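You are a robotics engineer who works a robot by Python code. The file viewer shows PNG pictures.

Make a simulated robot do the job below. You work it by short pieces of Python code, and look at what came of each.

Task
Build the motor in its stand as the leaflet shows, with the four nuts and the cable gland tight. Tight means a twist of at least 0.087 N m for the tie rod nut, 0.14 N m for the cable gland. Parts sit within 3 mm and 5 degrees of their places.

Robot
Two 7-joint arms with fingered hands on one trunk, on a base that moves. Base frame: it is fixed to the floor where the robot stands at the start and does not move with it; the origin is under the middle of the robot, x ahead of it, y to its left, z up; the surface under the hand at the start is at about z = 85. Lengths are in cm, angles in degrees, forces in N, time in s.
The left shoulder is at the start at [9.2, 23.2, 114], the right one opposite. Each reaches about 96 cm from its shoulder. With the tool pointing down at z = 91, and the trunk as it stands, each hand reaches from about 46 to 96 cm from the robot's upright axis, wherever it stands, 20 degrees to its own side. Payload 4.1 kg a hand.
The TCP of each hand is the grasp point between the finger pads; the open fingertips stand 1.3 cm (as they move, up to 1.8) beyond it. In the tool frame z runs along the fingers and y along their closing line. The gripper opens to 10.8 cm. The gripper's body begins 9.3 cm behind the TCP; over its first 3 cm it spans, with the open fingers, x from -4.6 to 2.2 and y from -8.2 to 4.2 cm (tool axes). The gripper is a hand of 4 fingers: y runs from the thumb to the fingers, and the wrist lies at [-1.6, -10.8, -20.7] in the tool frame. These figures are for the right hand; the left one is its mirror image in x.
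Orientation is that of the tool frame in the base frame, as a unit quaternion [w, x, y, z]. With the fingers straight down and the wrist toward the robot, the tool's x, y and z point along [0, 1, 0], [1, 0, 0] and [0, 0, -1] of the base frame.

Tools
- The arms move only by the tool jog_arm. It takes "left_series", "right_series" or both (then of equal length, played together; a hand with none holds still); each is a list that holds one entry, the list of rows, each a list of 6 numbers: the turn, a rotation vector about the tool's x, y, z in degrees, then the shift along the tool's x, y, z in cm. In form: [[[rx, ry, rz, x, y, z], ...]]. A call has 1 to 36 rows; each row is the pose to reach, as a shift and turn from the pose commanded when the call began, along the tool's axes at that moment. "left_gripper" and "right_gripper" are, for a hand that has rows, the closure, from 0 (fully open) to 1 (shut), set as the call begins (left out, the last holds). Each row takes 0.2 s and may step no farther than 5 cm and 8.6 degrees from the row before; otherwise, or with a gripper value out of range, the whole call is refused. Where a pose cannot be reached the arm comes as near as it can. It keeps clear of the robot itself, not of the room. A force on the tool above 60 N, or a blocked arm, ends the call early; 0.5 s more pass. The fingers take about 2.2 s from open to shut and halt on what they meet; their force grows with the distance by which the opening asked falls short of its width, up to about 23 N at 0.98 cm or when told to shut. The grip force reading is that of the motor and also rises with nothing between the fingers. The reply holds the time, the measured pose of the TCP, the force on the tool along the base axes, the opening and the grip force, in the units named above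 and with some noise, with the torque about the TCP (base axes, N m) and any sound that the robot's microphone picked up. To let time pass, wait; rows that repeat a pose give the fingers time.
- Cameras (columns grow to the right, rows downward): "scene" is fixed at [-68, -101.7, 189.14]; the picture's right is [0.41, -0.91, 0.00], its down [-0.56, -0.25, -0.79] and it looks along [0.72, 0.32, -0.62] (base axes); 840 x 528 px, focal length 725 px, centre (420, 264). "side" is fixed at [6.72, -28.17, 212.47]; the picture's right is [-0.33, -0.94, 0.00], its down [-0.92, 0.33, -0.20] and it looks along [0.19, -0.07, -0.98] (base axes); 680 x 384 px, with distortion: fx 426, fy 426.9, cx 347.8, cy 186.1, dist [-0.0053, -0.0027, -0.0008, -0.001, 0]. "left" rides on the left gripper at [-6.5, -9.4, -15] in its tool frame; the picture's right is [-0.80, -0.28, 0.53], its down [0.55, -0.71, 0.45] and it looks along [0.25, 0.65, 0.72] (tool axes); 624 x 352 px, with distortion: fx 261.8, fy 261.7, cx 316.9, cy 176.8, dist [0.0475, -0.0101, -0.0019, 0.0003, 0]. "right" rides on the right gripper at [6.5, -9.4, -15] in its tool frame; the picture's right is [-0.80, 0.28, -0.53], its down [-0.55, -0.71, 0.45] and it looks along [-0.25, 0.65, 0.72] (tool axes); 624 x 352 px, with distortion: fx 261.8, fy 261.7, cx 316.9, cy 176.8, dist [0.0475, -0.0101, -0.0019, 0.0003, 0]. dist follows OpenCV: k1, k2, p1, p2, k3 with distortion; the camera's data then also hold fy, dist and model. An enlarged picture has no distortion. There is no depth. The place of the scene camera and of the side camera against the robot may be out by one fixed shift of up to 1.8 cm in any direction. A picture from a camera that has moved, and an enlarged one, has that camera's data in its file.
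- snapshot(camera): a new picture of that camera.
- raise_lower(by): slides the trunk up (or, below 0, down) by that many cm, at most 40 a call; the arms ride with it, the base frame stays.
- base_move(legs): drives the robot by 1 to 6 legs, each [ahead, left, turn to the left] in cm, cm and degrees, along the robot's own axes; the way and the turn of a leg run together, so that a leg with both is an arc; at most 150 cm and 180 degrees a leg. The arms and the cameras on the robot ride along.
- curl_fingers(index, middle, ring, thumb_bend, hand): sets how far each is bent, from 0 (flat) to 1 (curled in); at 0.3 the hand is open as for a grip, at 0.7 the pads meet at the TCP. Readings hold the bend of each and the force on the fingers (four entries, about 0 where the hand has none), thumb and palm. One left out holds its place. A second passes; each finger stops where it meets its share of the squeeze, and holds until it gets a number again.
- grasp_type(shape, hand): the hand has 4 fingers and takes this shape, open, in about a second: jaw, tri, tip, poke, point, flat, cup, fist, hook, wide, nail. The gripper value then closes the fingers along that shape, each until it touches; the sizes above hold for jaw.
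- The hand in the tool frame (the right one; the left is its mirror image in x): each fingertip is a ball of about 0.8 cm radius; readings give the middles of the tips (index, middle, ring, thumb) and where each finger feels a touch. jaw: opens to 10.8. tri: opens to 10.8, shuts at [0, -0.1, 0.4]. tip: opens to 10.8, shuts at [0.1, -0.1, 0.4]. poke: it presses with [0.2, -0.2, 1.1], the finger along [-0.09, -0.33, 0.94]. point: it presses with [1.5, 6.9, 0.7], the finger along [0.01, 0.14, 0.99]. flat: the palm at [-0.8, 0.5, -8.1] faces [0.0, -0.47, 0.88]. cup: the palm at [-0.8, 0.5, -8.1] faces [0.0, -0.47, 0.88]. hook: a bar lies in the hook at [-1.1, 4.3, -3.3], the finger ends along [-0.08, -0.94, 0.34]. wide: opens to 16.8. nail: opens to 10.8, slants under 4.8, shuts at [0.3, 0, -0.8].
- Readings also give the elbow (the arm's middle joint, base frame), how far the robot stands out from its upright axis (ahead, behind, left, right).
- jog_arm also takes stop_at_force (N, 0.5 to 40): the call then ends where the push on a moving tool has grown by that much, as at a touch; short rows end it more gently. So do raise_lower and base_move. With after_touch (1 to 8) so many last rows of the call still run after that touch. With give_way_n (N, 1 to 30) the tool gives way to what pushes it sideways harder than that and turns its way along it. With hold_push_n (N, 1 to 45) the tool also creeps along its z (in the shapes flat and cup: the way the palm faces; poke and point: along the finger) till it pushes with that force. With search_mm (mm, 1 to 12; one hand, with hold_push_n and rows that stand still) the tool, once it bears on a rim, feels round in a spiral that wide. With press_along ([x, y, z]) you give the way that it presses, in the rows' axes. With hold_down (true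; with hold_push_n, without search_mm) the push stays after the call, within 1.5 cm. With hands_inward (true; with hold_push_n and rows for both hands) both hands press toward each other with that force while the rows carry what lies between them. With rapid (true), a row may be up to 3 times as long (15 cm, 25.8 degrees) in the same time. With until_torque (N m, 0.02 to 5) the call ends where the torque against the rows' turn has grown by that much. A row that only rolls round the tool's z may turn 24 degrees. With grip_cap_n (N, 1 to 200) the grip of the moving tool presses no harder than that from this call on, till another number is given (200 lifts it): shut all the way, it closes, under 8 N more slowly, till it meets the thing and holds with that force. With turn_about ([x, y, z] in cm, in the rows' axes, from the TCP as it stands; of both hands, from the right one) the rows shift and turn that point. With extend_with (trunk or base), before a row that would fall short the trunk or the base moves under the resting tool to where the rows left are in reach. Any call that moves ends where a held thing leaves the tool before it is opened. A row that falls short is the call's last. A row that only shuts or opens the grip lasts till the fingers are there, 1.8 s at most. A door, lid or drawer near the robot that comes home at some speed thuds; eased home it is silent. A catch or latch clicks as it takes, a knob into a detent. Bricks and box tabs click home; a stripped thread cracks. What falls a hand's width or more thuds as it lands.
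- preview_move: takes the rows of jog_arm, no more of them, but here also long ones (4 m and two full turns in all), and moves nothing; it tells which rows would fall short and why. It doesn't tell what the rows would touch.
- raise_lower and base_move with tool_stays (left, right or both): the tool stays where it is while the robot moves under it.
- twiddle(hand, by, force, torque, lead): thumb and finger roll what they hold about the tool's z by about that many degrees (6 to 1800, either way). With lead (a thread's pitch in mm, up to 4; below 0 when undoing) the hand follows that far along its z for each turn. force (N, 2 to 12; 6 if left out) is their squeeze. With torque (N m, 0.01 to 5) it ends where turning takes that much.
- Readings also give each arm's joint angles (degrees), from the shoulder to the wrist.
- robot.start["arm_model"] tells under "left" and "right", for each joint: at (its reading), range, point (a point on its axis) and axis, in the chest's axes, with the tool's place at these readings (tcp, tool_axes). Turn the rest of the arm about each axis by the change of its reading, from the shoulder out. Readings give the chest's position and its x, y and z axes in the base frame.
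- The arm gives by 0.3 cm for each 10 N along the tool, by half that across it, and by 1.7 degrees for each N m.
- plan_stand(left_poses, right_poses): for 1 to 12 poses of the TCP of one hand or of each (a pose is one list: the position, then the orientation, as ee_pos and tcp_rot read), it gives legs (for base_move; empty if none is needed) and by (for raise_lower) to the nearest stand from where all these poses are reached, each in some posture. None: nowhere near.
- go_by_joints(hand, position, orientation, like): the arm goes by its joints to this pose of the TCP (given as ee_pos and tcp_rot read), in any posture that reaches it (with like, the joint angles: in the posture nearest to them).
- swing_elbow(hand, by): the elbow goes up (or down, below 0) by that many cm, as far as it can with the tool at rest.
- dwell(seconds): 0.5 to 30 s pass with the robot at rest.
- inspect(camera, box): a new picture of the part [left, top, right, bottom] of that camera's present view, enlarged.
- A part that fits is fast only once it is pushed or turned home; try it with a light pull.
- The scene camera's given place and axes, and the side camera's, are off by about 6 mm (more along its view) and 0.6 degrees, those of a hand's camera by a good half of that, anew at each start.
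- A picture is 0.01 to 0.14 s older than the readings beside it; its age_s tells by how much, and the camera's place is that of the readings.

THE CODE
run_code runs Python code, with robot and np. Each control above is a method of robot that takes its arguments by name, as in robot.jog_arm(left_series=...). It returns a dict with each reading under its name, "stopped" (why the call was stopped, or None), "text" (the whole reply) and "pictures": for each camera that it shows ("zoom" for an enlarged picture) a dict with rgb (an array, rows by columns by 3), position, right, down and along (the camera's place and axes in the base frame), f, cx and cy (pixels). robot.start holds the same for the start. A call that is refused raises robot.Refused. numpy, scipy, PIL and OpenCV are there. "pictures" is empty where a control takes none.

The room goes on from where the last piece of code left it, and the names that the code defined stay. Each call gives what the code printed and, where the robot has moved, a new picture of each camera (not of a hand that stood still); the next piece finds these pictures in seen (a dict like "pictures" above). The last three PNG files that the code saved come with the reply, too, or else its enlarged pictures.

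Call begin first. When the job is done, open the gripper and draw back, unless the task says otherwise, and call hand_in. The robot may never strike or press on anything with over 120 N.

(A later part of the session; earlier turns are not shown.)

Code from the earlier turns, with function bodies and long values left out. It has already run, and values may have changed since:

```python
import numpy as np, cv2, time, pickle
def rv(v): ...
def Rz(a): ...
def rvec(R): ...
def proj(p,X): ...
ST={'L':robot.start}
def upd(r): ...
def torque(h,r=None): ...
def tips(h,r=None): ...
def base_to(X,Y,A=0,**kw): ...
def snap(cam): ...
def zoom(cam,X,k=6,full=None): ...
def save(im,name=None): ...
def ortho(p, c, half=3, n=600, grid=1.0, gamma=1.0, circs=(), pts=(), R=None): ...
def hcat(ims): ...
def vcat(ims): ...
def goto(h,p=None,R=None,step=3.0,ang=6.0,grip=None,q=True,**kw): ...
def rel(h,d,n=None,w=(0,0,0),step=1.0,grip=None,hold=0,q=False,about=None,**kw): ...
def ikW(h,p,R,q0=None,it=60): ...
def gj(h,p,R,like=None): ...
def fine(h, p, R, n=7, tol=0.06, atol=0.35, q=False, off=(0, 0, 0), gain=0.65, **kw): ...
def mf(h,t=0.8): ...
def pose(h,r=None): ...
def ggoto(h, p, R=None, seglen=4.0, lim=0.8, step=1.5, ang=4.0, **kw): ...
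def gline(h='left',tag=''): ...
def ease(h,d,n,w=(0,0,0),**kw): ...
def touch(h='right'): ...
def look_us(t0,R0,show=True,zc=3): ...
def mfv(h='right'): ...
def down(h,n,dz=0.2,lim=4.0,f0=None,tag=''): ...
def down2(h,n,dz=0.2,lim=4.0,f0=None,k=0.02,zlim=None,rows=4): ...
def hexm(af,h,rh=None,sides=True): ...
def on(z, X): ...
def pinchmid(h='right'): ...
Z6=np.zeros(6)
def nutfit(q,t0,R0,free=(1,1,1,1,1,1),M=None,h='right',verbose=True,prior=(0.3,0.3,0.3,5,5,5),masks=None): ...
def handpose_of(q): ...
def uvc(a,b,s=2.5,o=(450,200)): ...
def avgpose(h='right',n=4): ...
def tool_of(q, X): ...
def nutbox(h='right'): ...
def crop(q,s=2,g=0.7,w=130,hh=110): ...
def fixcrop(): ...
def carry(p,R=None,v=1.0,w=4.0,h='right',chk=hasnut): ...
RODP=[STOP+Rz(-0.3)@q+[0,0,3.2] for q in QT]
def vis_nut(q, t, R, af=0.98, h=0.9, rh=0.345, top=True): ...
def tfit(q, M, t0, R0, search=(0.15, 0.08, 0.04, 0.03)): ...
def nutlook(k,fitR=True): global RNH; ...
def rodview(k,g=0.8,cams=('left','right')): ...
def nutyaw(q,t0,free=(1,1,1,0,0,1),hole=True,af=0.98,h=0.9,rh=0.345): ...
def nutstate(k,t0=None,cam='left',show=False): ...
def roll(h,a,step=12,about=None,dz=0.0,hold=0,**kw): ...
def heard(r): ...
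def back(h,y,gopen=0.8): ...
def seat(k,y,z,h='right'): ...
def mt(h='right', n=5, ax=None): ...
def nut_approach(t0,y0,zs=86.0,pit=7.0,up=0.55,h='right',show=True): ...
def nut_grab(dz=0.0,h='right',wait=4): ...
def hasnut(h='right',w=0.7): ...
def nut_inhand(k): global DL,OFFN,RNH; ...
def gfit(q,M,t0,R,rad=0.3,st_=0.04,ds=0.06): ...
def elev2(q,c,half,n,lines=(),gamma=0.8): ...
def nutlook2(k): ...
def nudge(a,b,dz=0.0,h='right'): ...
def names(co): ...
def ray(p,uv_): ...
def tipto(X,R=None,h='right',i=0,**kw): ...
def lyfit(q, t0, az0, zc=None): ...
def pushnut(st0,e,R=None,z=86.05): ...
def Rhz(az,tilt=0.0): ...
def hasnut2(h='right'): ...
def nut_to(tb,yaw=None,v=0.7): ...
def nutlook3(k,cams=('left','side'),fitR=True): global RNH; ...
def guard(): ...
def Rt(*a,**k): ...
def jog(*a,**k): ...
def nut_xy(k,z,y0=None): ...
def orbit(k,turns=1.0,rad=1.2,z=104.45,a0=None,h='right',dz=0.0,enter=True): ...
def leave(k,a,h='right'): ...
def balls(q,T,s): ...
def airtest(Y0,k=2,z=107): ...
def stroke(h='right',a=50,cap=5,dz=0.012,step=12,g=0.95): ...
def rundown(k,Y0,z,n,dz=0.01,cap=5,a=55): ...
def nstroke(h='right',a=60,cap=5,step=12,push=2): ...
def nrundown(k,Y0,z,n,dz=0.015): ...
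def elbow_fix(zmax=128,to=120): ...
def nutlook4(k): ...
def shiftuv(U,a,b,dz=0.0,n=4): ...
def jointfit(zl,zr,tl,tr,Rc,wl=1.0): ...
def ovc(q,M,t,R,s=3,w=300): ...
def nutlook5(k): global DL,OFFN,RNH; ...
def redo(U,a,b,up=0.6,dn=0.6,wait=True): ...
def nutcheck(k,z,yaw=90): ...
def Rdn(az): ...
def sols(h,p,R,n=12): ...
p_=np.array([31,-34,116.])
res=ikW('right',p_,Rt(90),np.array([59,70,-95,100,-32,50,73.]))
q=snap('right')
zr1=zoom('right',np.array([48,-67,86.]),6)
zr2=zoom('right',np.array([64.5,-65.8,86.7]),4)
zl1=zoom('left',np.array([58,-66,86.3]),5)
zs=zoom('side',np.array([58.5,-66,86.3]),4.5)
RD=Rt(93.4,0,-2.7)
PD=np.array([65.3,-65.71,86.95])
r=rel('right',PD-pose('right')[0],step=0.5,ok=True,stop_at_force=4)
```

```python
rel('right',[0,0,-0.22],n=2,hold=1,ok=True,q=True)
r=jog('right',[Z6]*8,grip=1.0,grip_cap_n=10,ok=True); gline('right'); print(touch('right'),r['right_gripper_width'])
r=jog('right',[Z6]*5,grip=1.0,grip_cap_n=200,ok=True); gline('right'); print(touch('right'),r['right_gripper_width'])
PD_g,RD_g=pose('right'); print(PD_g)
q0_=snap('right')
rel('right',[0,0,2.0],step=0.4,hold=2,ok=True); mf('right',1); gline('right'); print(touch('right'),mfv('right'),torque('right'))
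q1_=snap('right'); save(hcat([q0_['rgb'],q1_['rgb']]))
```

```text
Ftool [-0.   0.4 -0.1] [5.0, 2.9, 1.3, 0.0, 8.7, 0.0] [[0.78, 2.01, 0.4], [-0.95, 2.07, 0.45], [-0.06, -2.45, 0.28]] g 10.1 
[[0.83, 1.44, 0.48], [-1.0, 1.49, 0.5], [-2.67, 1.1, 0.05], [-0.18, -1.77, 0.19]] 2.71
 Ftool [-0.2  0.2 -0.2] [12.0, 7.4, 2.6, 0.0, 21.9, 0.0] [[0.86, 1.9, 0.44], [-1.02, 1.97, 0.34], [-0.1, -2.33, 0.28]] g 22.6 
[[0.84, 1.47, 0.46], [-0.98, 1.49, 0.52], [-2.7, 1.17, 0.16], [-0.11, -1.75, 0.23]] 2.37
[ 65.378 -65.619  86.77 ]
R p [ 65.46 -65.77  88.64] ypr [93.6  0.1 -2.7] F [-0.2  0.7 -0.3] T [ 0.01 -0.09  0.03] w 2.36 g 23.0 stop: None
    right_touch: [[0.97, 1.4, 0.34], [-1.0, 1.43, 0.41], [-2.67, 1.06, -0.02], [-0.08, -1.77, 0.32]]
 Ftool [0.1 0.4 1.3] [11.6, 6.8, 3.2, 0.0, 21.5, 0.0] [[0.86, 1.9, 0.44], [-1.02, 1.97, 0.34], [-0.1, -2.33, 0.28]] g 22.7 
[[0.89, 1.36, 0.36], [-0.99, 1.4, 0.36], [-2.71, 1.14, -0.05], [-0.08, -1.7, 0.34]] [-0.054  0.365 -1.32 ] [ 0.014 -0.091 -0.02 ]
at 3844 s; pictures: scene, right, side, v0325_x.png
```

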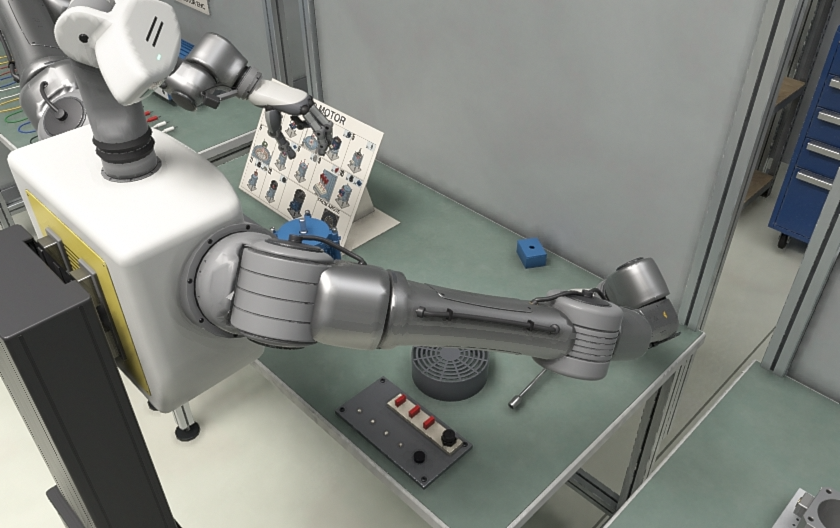

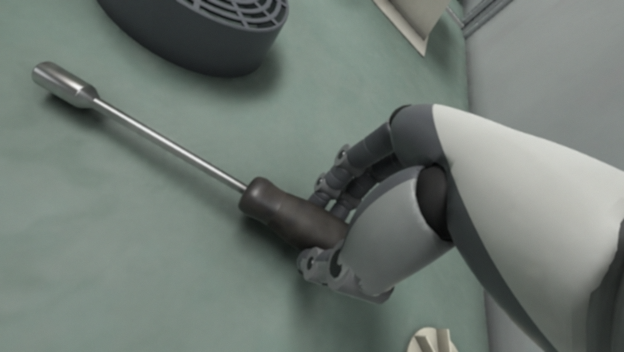

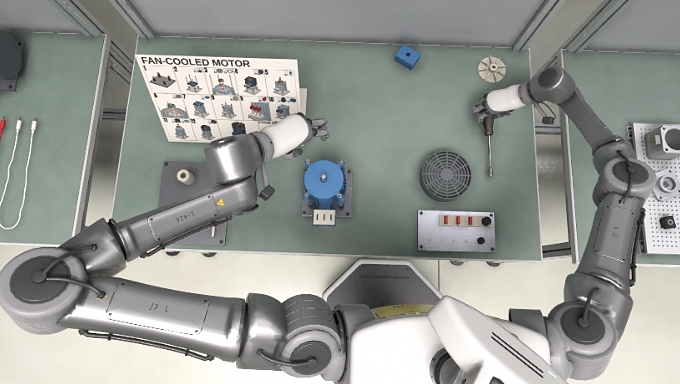

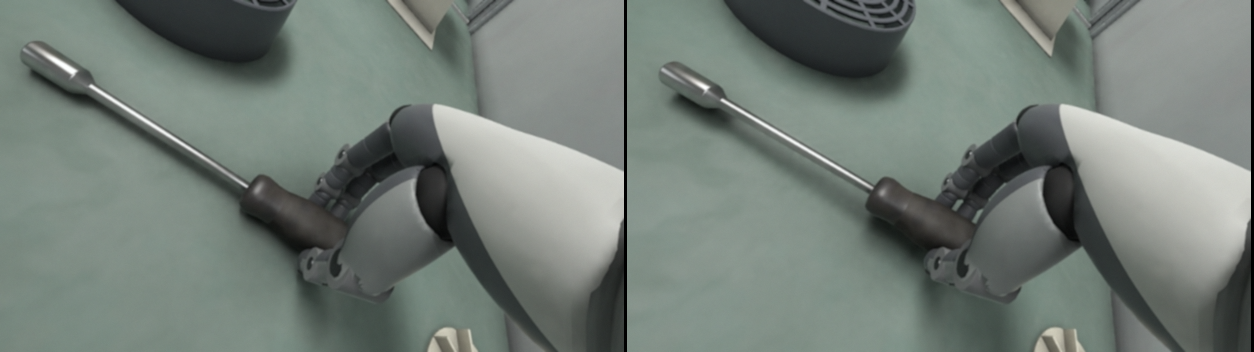

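```python
P,Rh=pose('right'); q=np.array(ST['L']['right_joint angles'],float)
Rend=Rdn(55); w=rvec(Rend@Rh.T); path=[]
for s,p in ((0.0,P+[0,0,5]),(0.25,[63,-66,104]),(0.5,[61,-64,114]),(0.75,[59,-60,121]),(1.0,[57,-55,125])):
    R=rv(w*s)@Rh; r=ikW('right',np.array(p,float),R,q); q=r[0]; path.append((np.array(p,float),R)); print(s,np.round(q),round(r[1],2),round(r[2]),'socket',np.round(np.array(p)+R@[18.3,0,1.3],1))
if r[1]<0.1:
    for p,R in path: carry(p,R,v=1.6,w=4.5,chk=None)
    print(ST['L']['right_joint angles']); gline('right')
```

```text
0.0 [ 61.  49. -85.  50. -42.  61.  76.] 0.0 48 socket [ 47.3 -66.9  91.5]
0.25 [ 54.  65. -70.  75. -40.  54.  61.] 0.0 61 socket [ 47.1 -69.2  95.5]
0.5 [ 45.  70. -55.  87. -32.  53.  42.] 0.0 57 socket [ 49.5 -67.5 100.1]
0.75 [ 37.  67. -41.  94. -27.  55.  23.] 0.0 50 socket [ 53.5 -62.  103.6]
1.0 [ 34.  59. -37.  95. -24.  60.   1.] 0.0 49 socket [ 57.7 -53.9 106.7]
carry [ 65.49 -65.78  93.5 ]  [] [[0.79, 1.45, 0.38], [-0.93, 1.43, 0.34], [-2.69, 1.11, -0.01], [-0.09, -1.75, 0.29]] 11.9 21.4
carry [ 62.96 -65.96 104.22]  [] [[0.89, 1.42, 0.38], [-0.9, 1.45, 0.42], [-2.66, 1.03, 0.02], [-0.09, -1.79, 0.29]] 10.9 21.1
carry [ 60.78 -64.13 114.  ]  [] [[0.83, 1.41, 0.38], [-0.94, 1.31, 0.42], [-2.69, 0.94, 0.02], [-0.09, -1.84, 0.33]] 11.1 21.1
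carry [ 59.21 -59.71 121.05]  [] [[0.81, 1.4, 0.43], [-0.88, 1.35, 0.38], [-2.68, 0.95, -0.01], [-0.07, -1.85, 0.27]] 11.7 21.5
carry [ 56.99 -55.06 124.84]  [] [[0.86, 1.39, 0.34], [-0.85, 1.34, 0.46], [-2.56, 1.1, 0.04], [-0.07, -1.72, 0.32]] 12.7 21.5
[34.1, 58.6, -35.8, 95.4, -24.2, 59.4, 2.3]
 Ftool [1.3 0.2 0.3] [12.7, 6.4, 2.7, 0.1, 21.5, 0.0] [[0.95, 1.8, 0.37], [-0.92, 1.88, 0.39], [-0.1, -2.33, 0.28]] g 23.1
at 3855 s; pictures: scene, right, side
```

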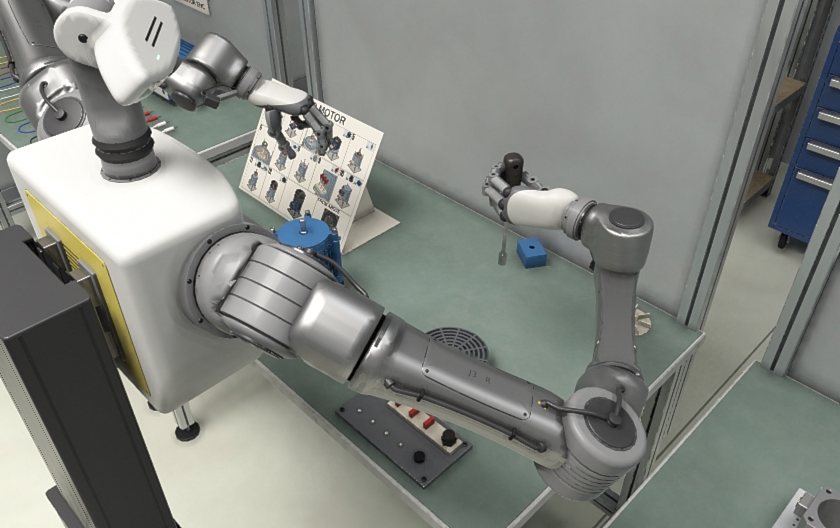

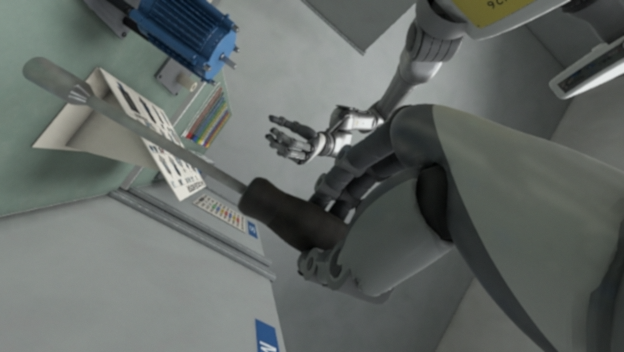

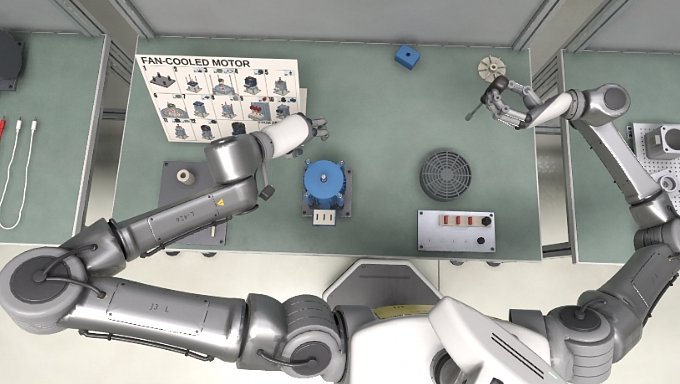

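```python
P,Rh=pose('right'); carry(P+[0,-3,4],v=1.5,chk=None)
base_to(-23,-7,0); print(pose('right')[0],pose('left')[0],touch('right'))
ggoto('left',np.array([37,9,108.]),Rt(-62,22)); print(ST['L']['left_joint angles'])
carry(np.array([47,-27,126.]),Rdn(55),v=1.5,chk=None); mf('right',0.5)
P,Rh=pose('right'); sk=P+Rh@[18.3,0,1.3]
zl=zoom('left',sk+[0,0,4],3.5); zr=zoom('right',sk,5)
save(hcat([zl['rgb'],zr['rgb']]))
```

```text
carry [ 56.96 -58.17 129.04]  [] [[0.97, 1.35, 0.36], [-0.96, 1.38, 0.43], [-2.55, 1.07, 0.03], [-0.07, -1.88, 0.32]] 12.4 21.6
base [-22.61  -6.48   0.4 ] None right_touch: [[0.85, 1.4, 0.46], [-0.99, 1.47, 0.43], [-2.74, 1.0, -0.03], [-0.1, -1.85, 0.36]]
[ 37.054 -24.563 129.02 ] [ 25.507  19.217 118.91 ] [[0.85, 1.4, 0.46], [-0.99, 1.47, 0.43], [-2.74, 1.0, -0.03], [-0.1, -1.85, 0.36]]
L p [ 36.97   8.97 107.97] ypr [-61.8  21.7  -0.2] F [-0.3 -0.3  0.8] T [0.   0.   0.02] w 4.67 g 0.1 stop: None
left {'leafA': 32.8, 'leafH': 24.8, 'wall': 49.9, 'table': 25.3, 'motor': 30.6, 'rotor': 26.3, 'cover': 69.8} elb [  8.   48.4 137.3]
[70.7, 73.4, -98.7, 116.8, 27.4, 1.2, 49.2]
carry [ 46.84 -26.91 126.01]  [] [[0.87, 1.42, 0.41], [-0.99, 1.41, 0.42], [-2.59, 0.98, 0.04], [-0.15, -1.79, 0.25]] 12.1 22.2
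at 3870 s; pictures: scene, right, left, side, v0326_x.png
```

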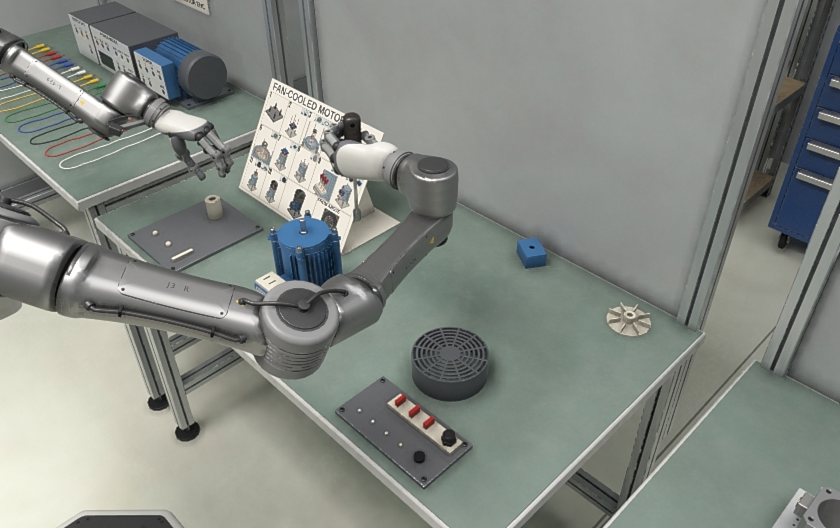

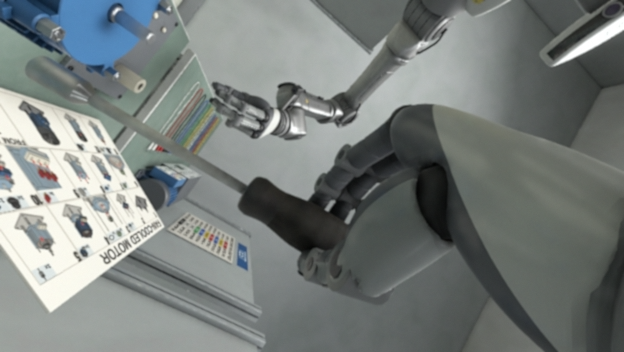

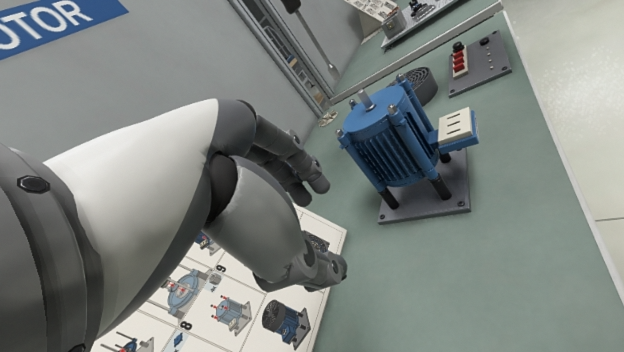

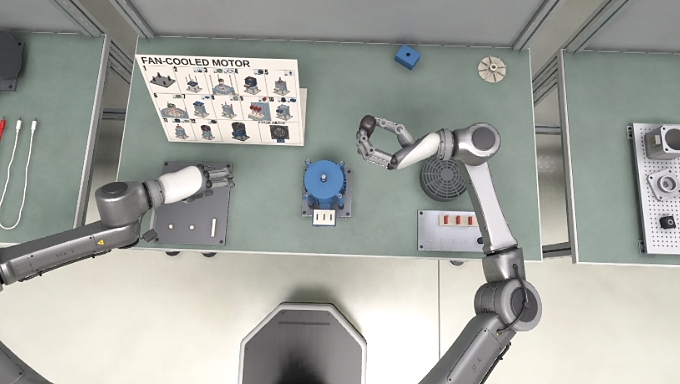

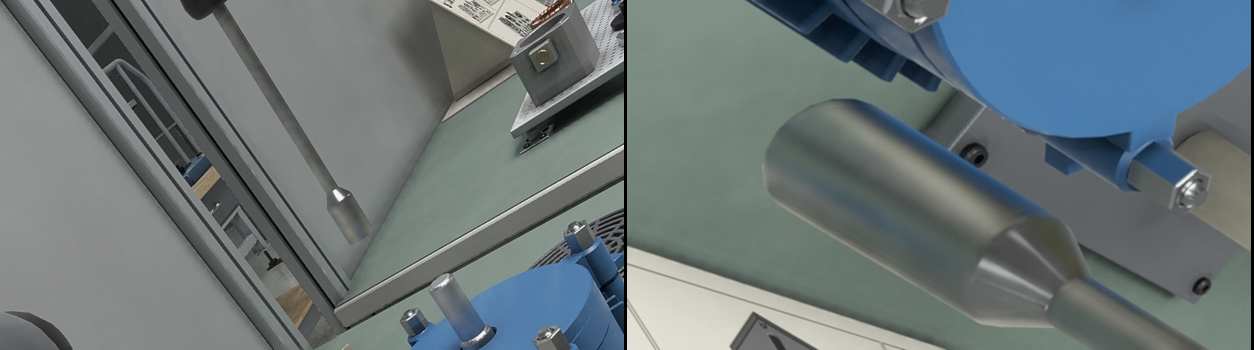

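```python
zl=zoom('left',sk+[0,0,6],3.5); zr=zoom('right',sk+[0,0,3.5],2.2)
ims=[];UU_=[]
for q in (zl,zr):
    im,u=elev2(q,sk+[0,0,6.2],7,980); ims.append(im[:,330:650]); UU_.append(u)
print(sk,UU_); 
ims2=[elev2(q,sk+[0,0,1.2],2,490)[0] for q in (zl,zr)]
ims3=[elev2(q,sk+[0,0,11.2],2,490)[0] for q in (zl,zr)]
save(hcat(ims+[vcat([ims3[0],ims2[0]]),vcat([ims3[1],ims2[1]])]))
```

```text
[ 47.63  -25.834 107.711] [array([-0.887, -0.461,  0.   ]), array([ 0.996, -0.092, -0.   ])]
at 3870 s; pictures: v0327_x.png
```

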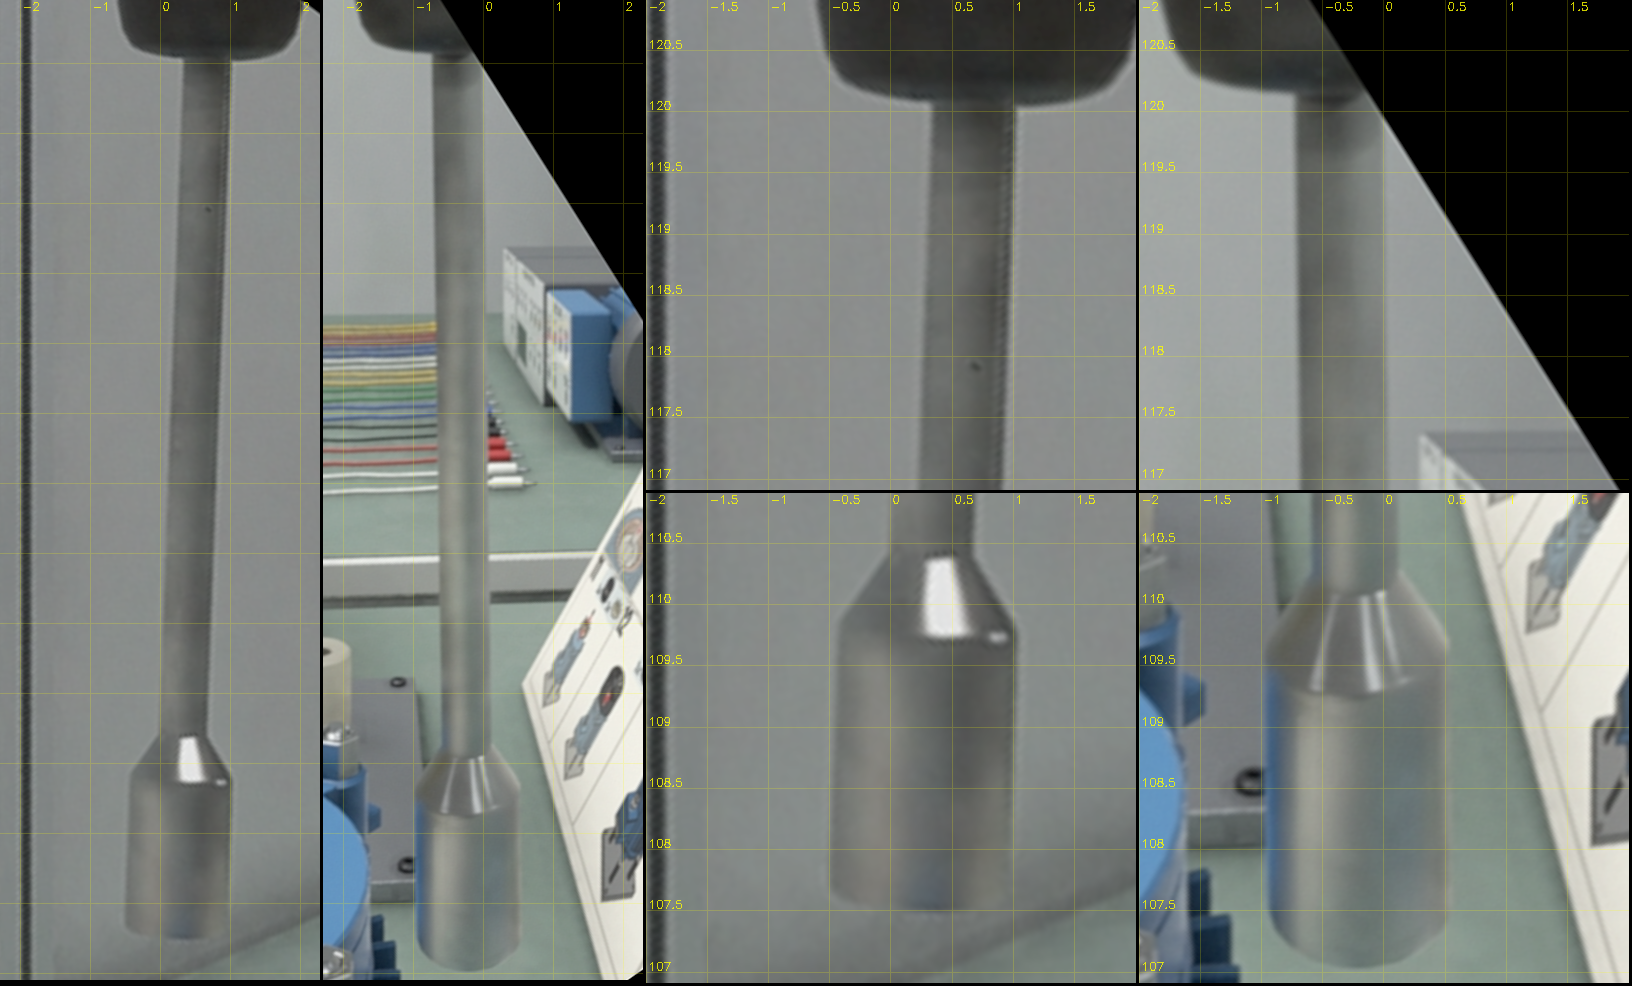

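```python
P,Rh=pose('right')
DM=Rh.T@(sk+[-0.21,-0.11,-0.06]-P); DA=Rh.T@np.array([-0.22,-0.531,12.35]); DA/=np.linalg.norm(DA); print(DM,DA)
Rv=Rdn(42)@Rz(72); pv=np.array([46,-29,121.])
r=ikW('right',pv,Rv,np.array(ST['L']['right_joint angles'],float)); print(np.round(r[0]),r[1],r[2],np.round(r[3][3]))
carry(np.array([46,-29,127.]),Rdn(42)@Rz(40),v=1.5,chk=None)
carry(pv,Rv,v=1.5,chk=None); mf('right',0.5)
P,Rh=pose('right'); m=P+Rh@DM; zl=zoom('left',m,6); print(m)
save(crop(zl,s=4,g=0.6,w=90,hh=90))
```

```text
[18.36  0.11  1.09] [-0.999 -0.012 -0.044]
[ 21.  42. -27.  89.  11.  44.  23.] 6.236933107884145e-14 54.80595017058539 [  1. -54. 109.]
carry [ 46.13 -28.95 127.07]  [] [[0.94, 1.26, 0.44], [-1.05, 1.44, 0.41], [-2.7, 0.96, 0.0], [-0.05, -1.81, 0.3]] 11.3 21.9
carry [ 45.9  -29.09 120.88]  [] [[0.91, 1.34, 0.4], [-1.05, 1.42, 0.35], [-2.67, 1.02, 0.0], [-0.12, -1.88, 0.28]] 10.7 21.6
[ 35.111 -15.277 115.288]
at 3877 s; pictures: scene, right, side, v0328_x.png
```

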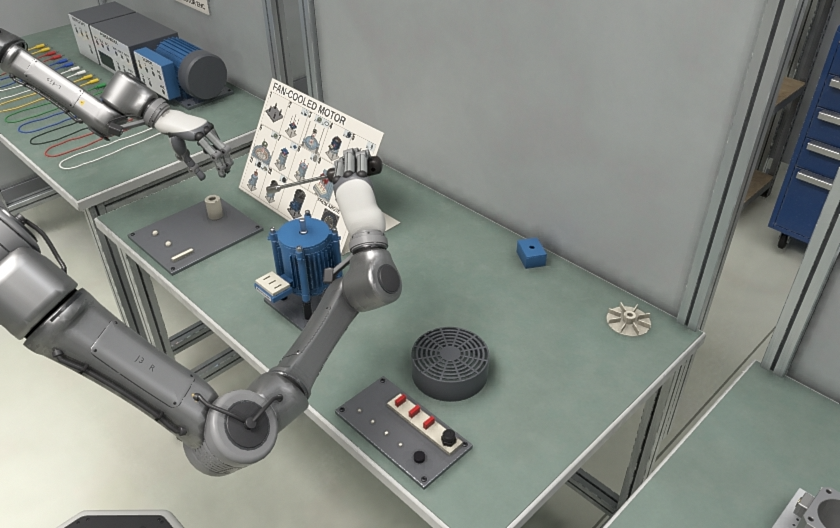

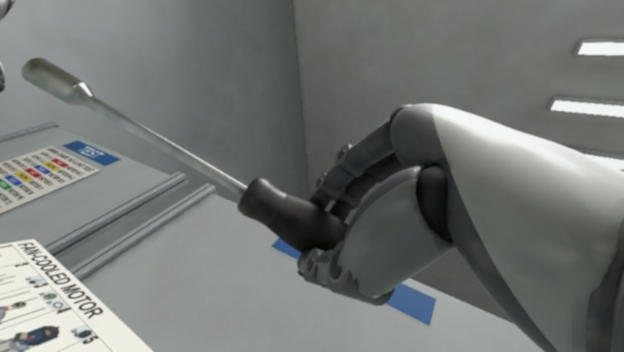

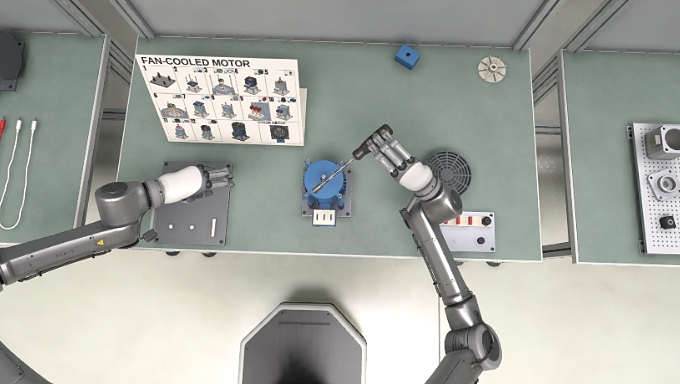

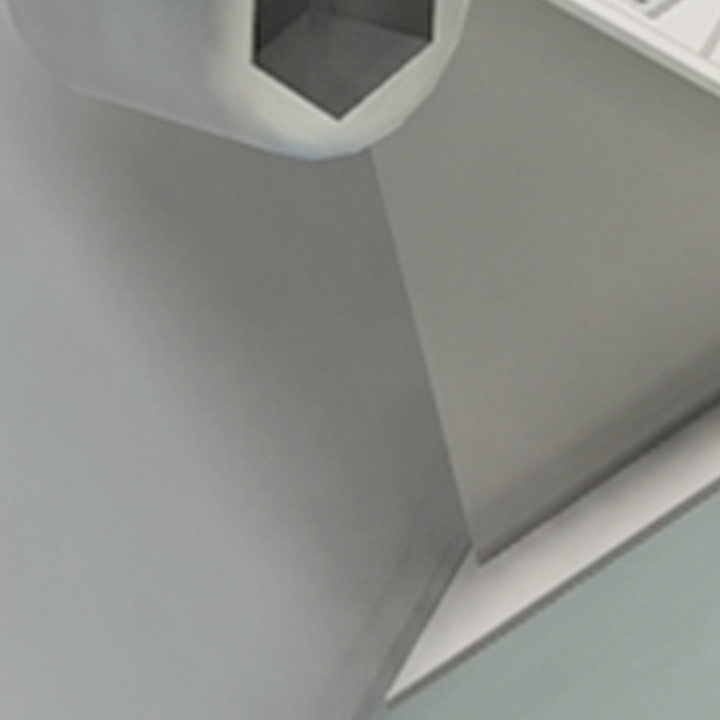

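```python
import cv2
def planeview(q,c,ex,ey,half,n=600,gamma=0.7,grid=0.25):
    s=np.linspace(-half,half,n); Xs=c[None,None]+s[None,:,None]*ex-s[:,None,None]*ey
    uv=np.array(proj(q,Xs.reshape(-1,3))).reshape(n,n,2).astype(np.float32)
    im=cv2.remap(q['rgb'],uv[...,0],uv[...,1],cv2.INTER_CUBIC); im=(255*(im/255.)**gamma).astype(np.uint8).copy()
    for g in np.arange(-np.floor(half/grid),np.floor(half/grid)+1)*grid:
        a=int(round((g+half)/(2*half)*(n-1))); 
        if abs(g/ (2*grid)-round(g/(2*grid)))<1e-6:
            cv2.putText(im,'%g'%g,(a+2,12),cv2.FONT_HERSHEY_PLAIN,0.9,(255,255,0)); cv2.putText(im,'%g'%(-g+0),(2,a-2),cv2.FONT_HERSHEY_PLAIN,0.9,(255,255,0))
        im[a,::4]=(255,255,0); im[::4,a]=(255,255,0)
    return im
ax=Rh@DA; ez=Rh[:,2]-ax*(Rh[:,2]@ax); ez/=np.linalg.norm(ez); ey=np.cross(ax,ez)   # ez = az direction, ey = az+90 when upright
save(planeview(zl,m,ez,ey,1.5,750))
```

```text
at 3877 s; pictures: v0329_x.png
```

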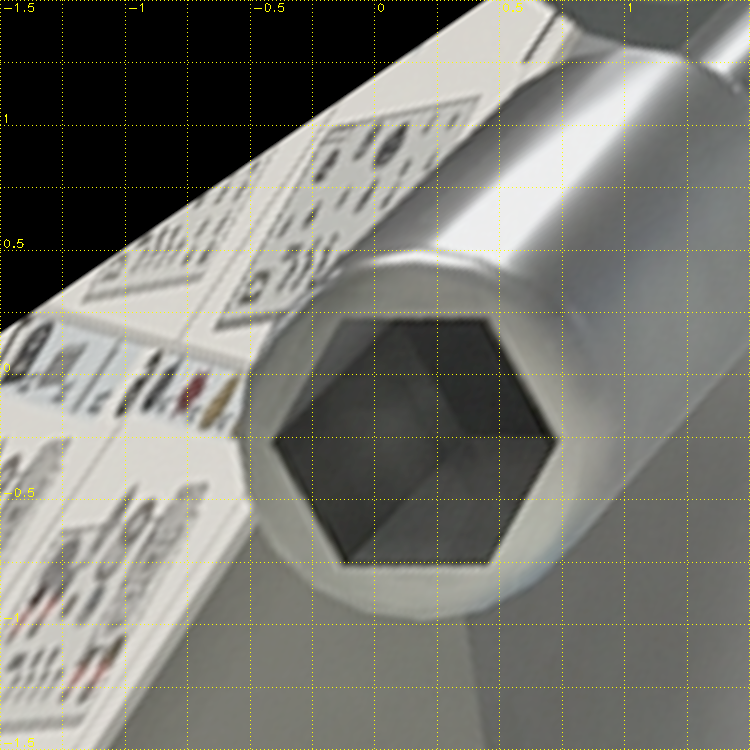

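```python
def align(a,b):
    c=np.cross(a,b); s=np.linalg.norm(c); return rv(c/s*np.degrees(np.arctan2(s,a@b))) if s>1e-9 else np.eye(3)
def Rdr(az): return Rdn(az)@align(DA,np.array([-1.,0,0]))
def drv_to(m,az,v=1.2):
    R=Rdr(az); return carry(np.array(m,float)-R@DM,R,v=v,chk=None)
carry(np.array([46,-29,128.]),Rdn(48)@Rz(35),v=1.5,chk=None)
drv_to([42,-25,110],57)
ggoto('left',np.array([28,6,108.]),Rt(-45,22)); ggoto('left',np.array([22,-3,104.]),Rt(-25,25)); print(ST['L']['left_joint angles'])
drv_to([36.45,-19,108.5],57); drv_to(RODP[1]+[0,0,2.0],57); mf('right',0.5)
print(ST['L']['right_joint angles'],ST['L']['right_elbow'],ST['L']['chest position'])
def drvlook(k,half=2.0,top=True):
    P,Rh=pose('right'); m=P+Rh@DM; a=Rh@DA; ims=[];U=[]; c=np.r_[RODP[k][:2],104.6]
    for cam in ('left','right'):
        q=zoom(cam,c,6 if cam=='left' else 5); im,u=elev2(q,c,half,560); U.append(u[:2]); ims.append(im)
    print('mouth by hand',np.round(m,2),'axis',np.round(np.degrees(a[:2]),1),'U',np.round(U,2)); save(hcat(ims)); return np.array(U)
U=drvlook(1,3)
```

```text
carry [ 45.95 -29.08 128.01]  [] [[0.78, 1.25, 0.45], [-0.95, 1.31, 0.41], [-2.71, 0.94, 0.01], [-0.11, -1.75, 0.28]] 10.7 21.1
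carry [ 41.81 -25.13 128.44]  [] [[0.87, 1.28, 0.34], [-0.9, 1.37, 0.44], [-2.72, 1.03, 0.04], [-0.13, -1.79, 0.3]] 11.5 20.9
L p [ 27.9    6.04 107.91] ypr [-45.3  21.9  -0. ] F [-0.4  0.7  0.2] T [-0.03  0.02  0.02] w 4.67 g 0.1 stop: None
left {'leafA': 43.5, 'leafH': 32.1, 'wall': 59.1, 'table': 26.8, 'motor': 30.8, 'rotor': 32.7, 'cover': 68.6} elb [  2.   51.  126.4]
L p [ 21.99  -2.95 104.08] ypr [-25.1  25.    0.2] F [-0.9  0.3 -0.3] T [-0.01 -0.03 -0.02] w 4.67 g 0.0 stop: None
left {'leafA': 49.5, 'leafH': 35.1, 'wall': 64.8, 'table': 99.0, 'motor': 27.2, 'rotor': 35.8, 'cover': 60.8} elb [  3.6  38.4 109.3]
[30.1, 40.9, -77.8, 140.6, -21.3, -79.0, 71.6]
carry [ 36.27 -19.31 126.86]  [] [[0.79, 1.49, 0.31], [-0.94, 1.37, 0.47], [-2.66, 0.91, -0.04], [-0.08, -1.85, 0.31]] 11.0 20.3
carry [ 36.33 -12.31 124.94]  [] [[0.74, 1.38, 0.39], [-0.85, 1.39, 0.43], [-2.73, 1.07, -0.03], [-0.11, -1.73, 0.34]] 10.8 20.1
[41.4, 52.9, -42.3, 99.0, -31.4, 50.6, 9.4] [-12.21, -55.96, 120.02] [-23.35, 1.93, 134.93]
mouth by hand [ 36.62 -12.23 106.54] axis [-0.1  0.2] U [[-0.31 -0.95]
 [ 1.   -0.03]]
at 3898 s; pictures: scene, right, left, side, v0330_x.png
```

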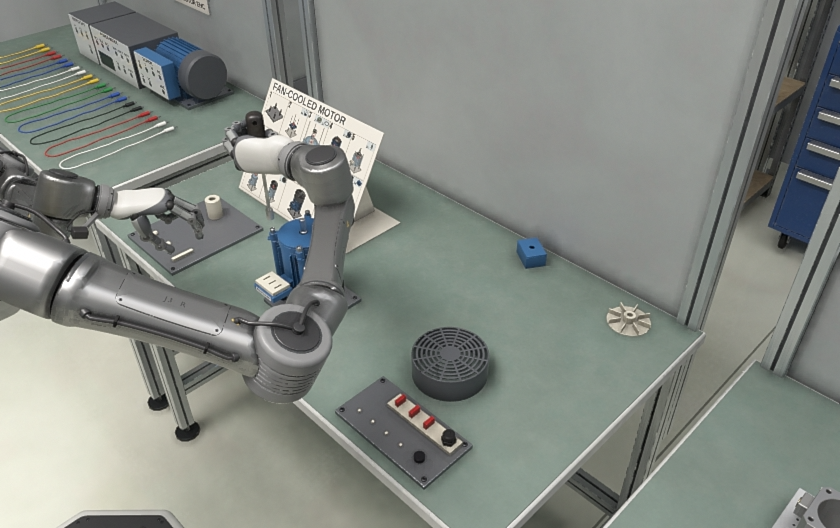

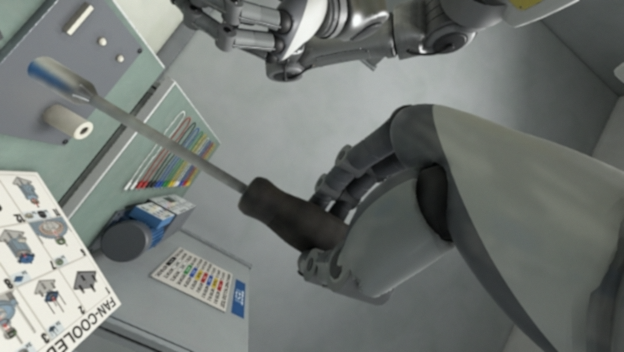

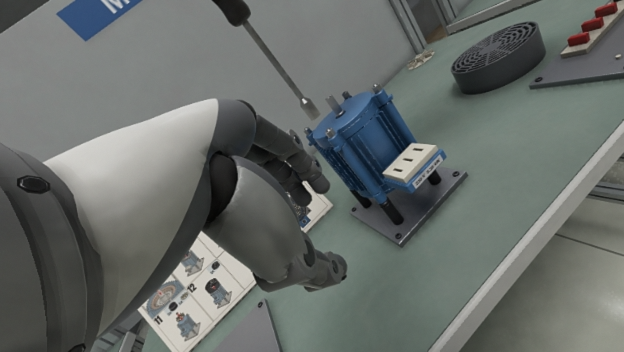

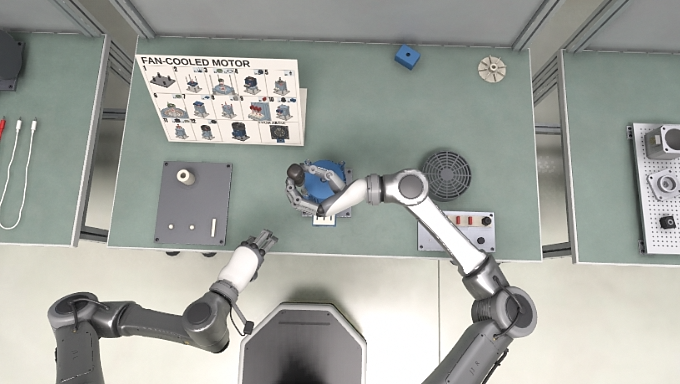

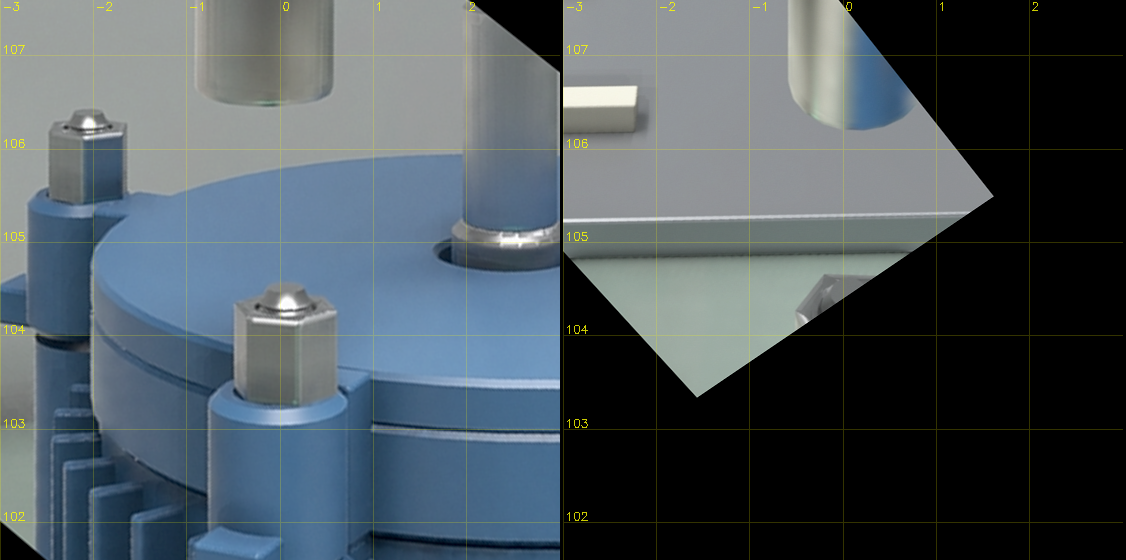

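```python
def drvlook(k,half=1.5,zc=104.6):
    P,Rh=pose('right'); m=P+Rh@DM; a=Rh@DA; ims=[];U=[]; c=np.r_[RODP[k][:2],zc]
    for cam in ('left','right','scene'):
        q=zoom(cam,c+([0,0,0.7] if cam=='right' else 0),6 if cam!='right' else 4.5); im,u=elev2(q,c,half,600); U.append(u[:2]); ims.append(im)
    print('mouth by hand',np.round(m,2),'axis',np.round(np.degrees(a[:2]),1),'az %.1f'%daz(),'U',np.round(U,2).tolist()); save(hcat(ims)); return np.array(U)
def daz():
    z=pose('right')[1][:,2]; return np.degrees(np.arctan2(z[1],z[0]))
P,Rh=pose('right')
r=rel('right',np.r_[np.linalg.solve(U,[0.23,-0.1]),0],n=3,w=(0,0,2),about=DM,ok=True,q=True) if False else None
drv_to(P+Rh@DM+np.r_[np.linalg.solve(U,[0.23,-0.1]),-0.6],59,v=0.5)
ease('right',[0,0,-1.1],5,ok=True); mf('right',0.5)
U=drvlook(1)
```

```text
carry [ 36.18 -12.72 124.35]  [] [[0.89, 1.28, 0.39], [-0.88, 1.4, 0.41], [-2.72, 0.98, -0.01], [-0.07, -1.8, 0.25]] 11.5 21.2
mouth by hand [ 36.38 -12.59 104.96] axis [-0.1  0.1] az 59.0 U [[-0.31, -0.95], [1.0, -0.01], [0.86, -0.51]]
at 3901 s; pictures: scene, right, side, v0331_x.png
```

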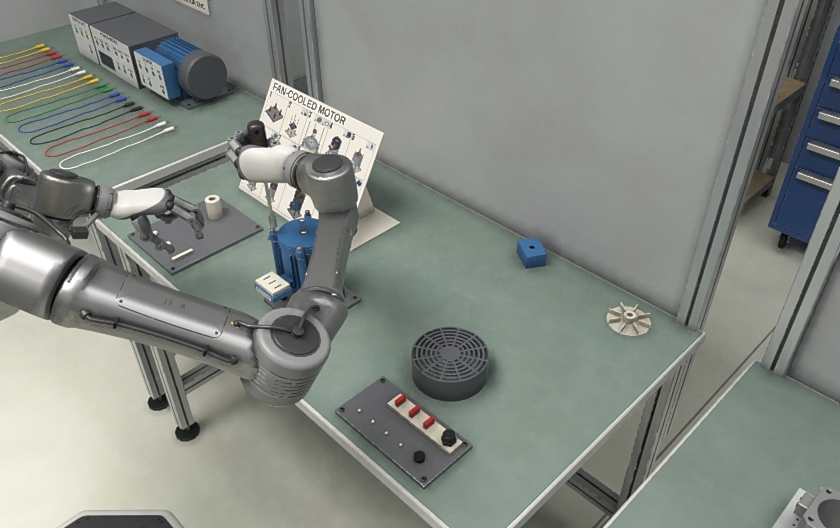

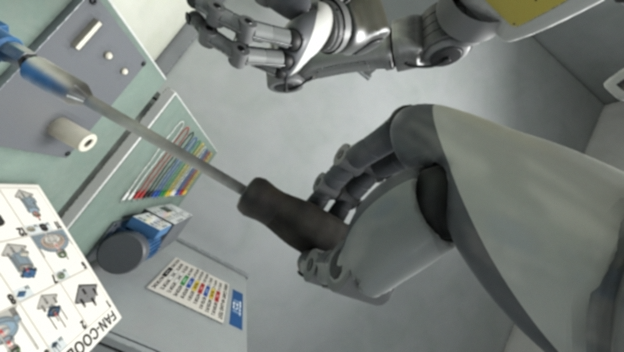

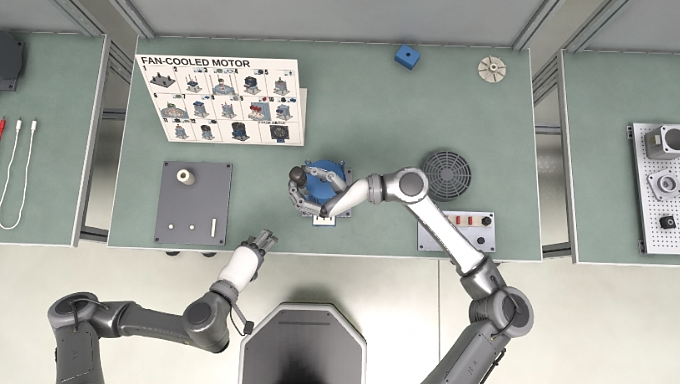

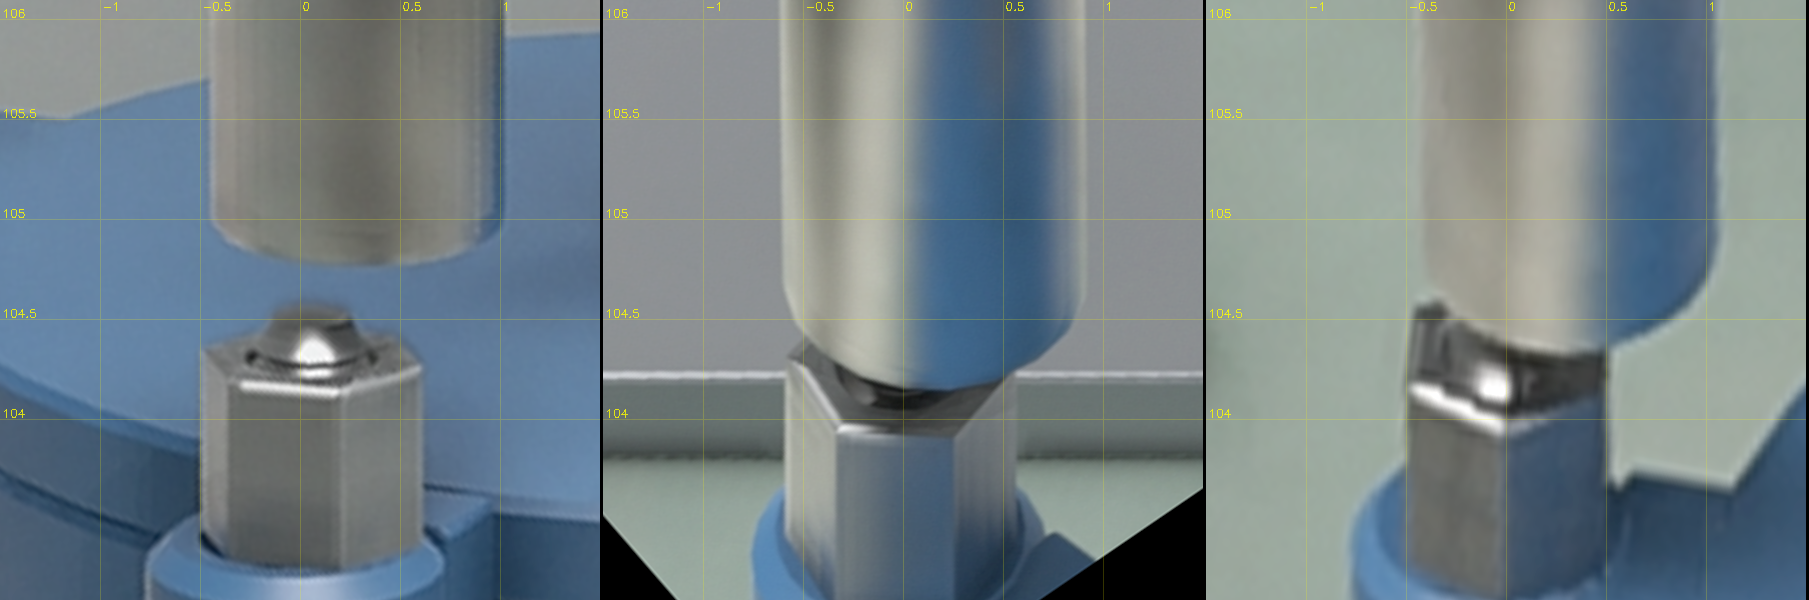

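```python
def drvfix(k,U,offs,up=0.6,dn=0.6):
    global DM
    e=np.linalg.lstsq(U,np.array(offs),rcond=None)[0]; P,Rh=pose('right'); m=P+Rh@DM
    DM=DM+Rh.T@np.r_[RODP[k][:2]+e-m[:2],0]; print('e',np.round(e,2),'DM',np.round(DM,2))
    ease('right',np.r_[-e,up],3,ok=True); ease('right',[0,0,-dn],4,ok=True); mf('right',0.5)
drvfix(1,U,[0.22,0.165,0.31],0.6,0.75)
U=drvlook(1)
```

```text
e [ 0.17 -0.29] DM [18.36 -0.2   1.11]
mouth by hand [ 36.37 -12.38 104.76] axis [-0.1  0.1] az 59.0 U [[-0.31, -0.95], [1.0, -0.02], [0.86, -0.51]]
at 3904 s; pictures: scene, right, side, v0332_x.png
```

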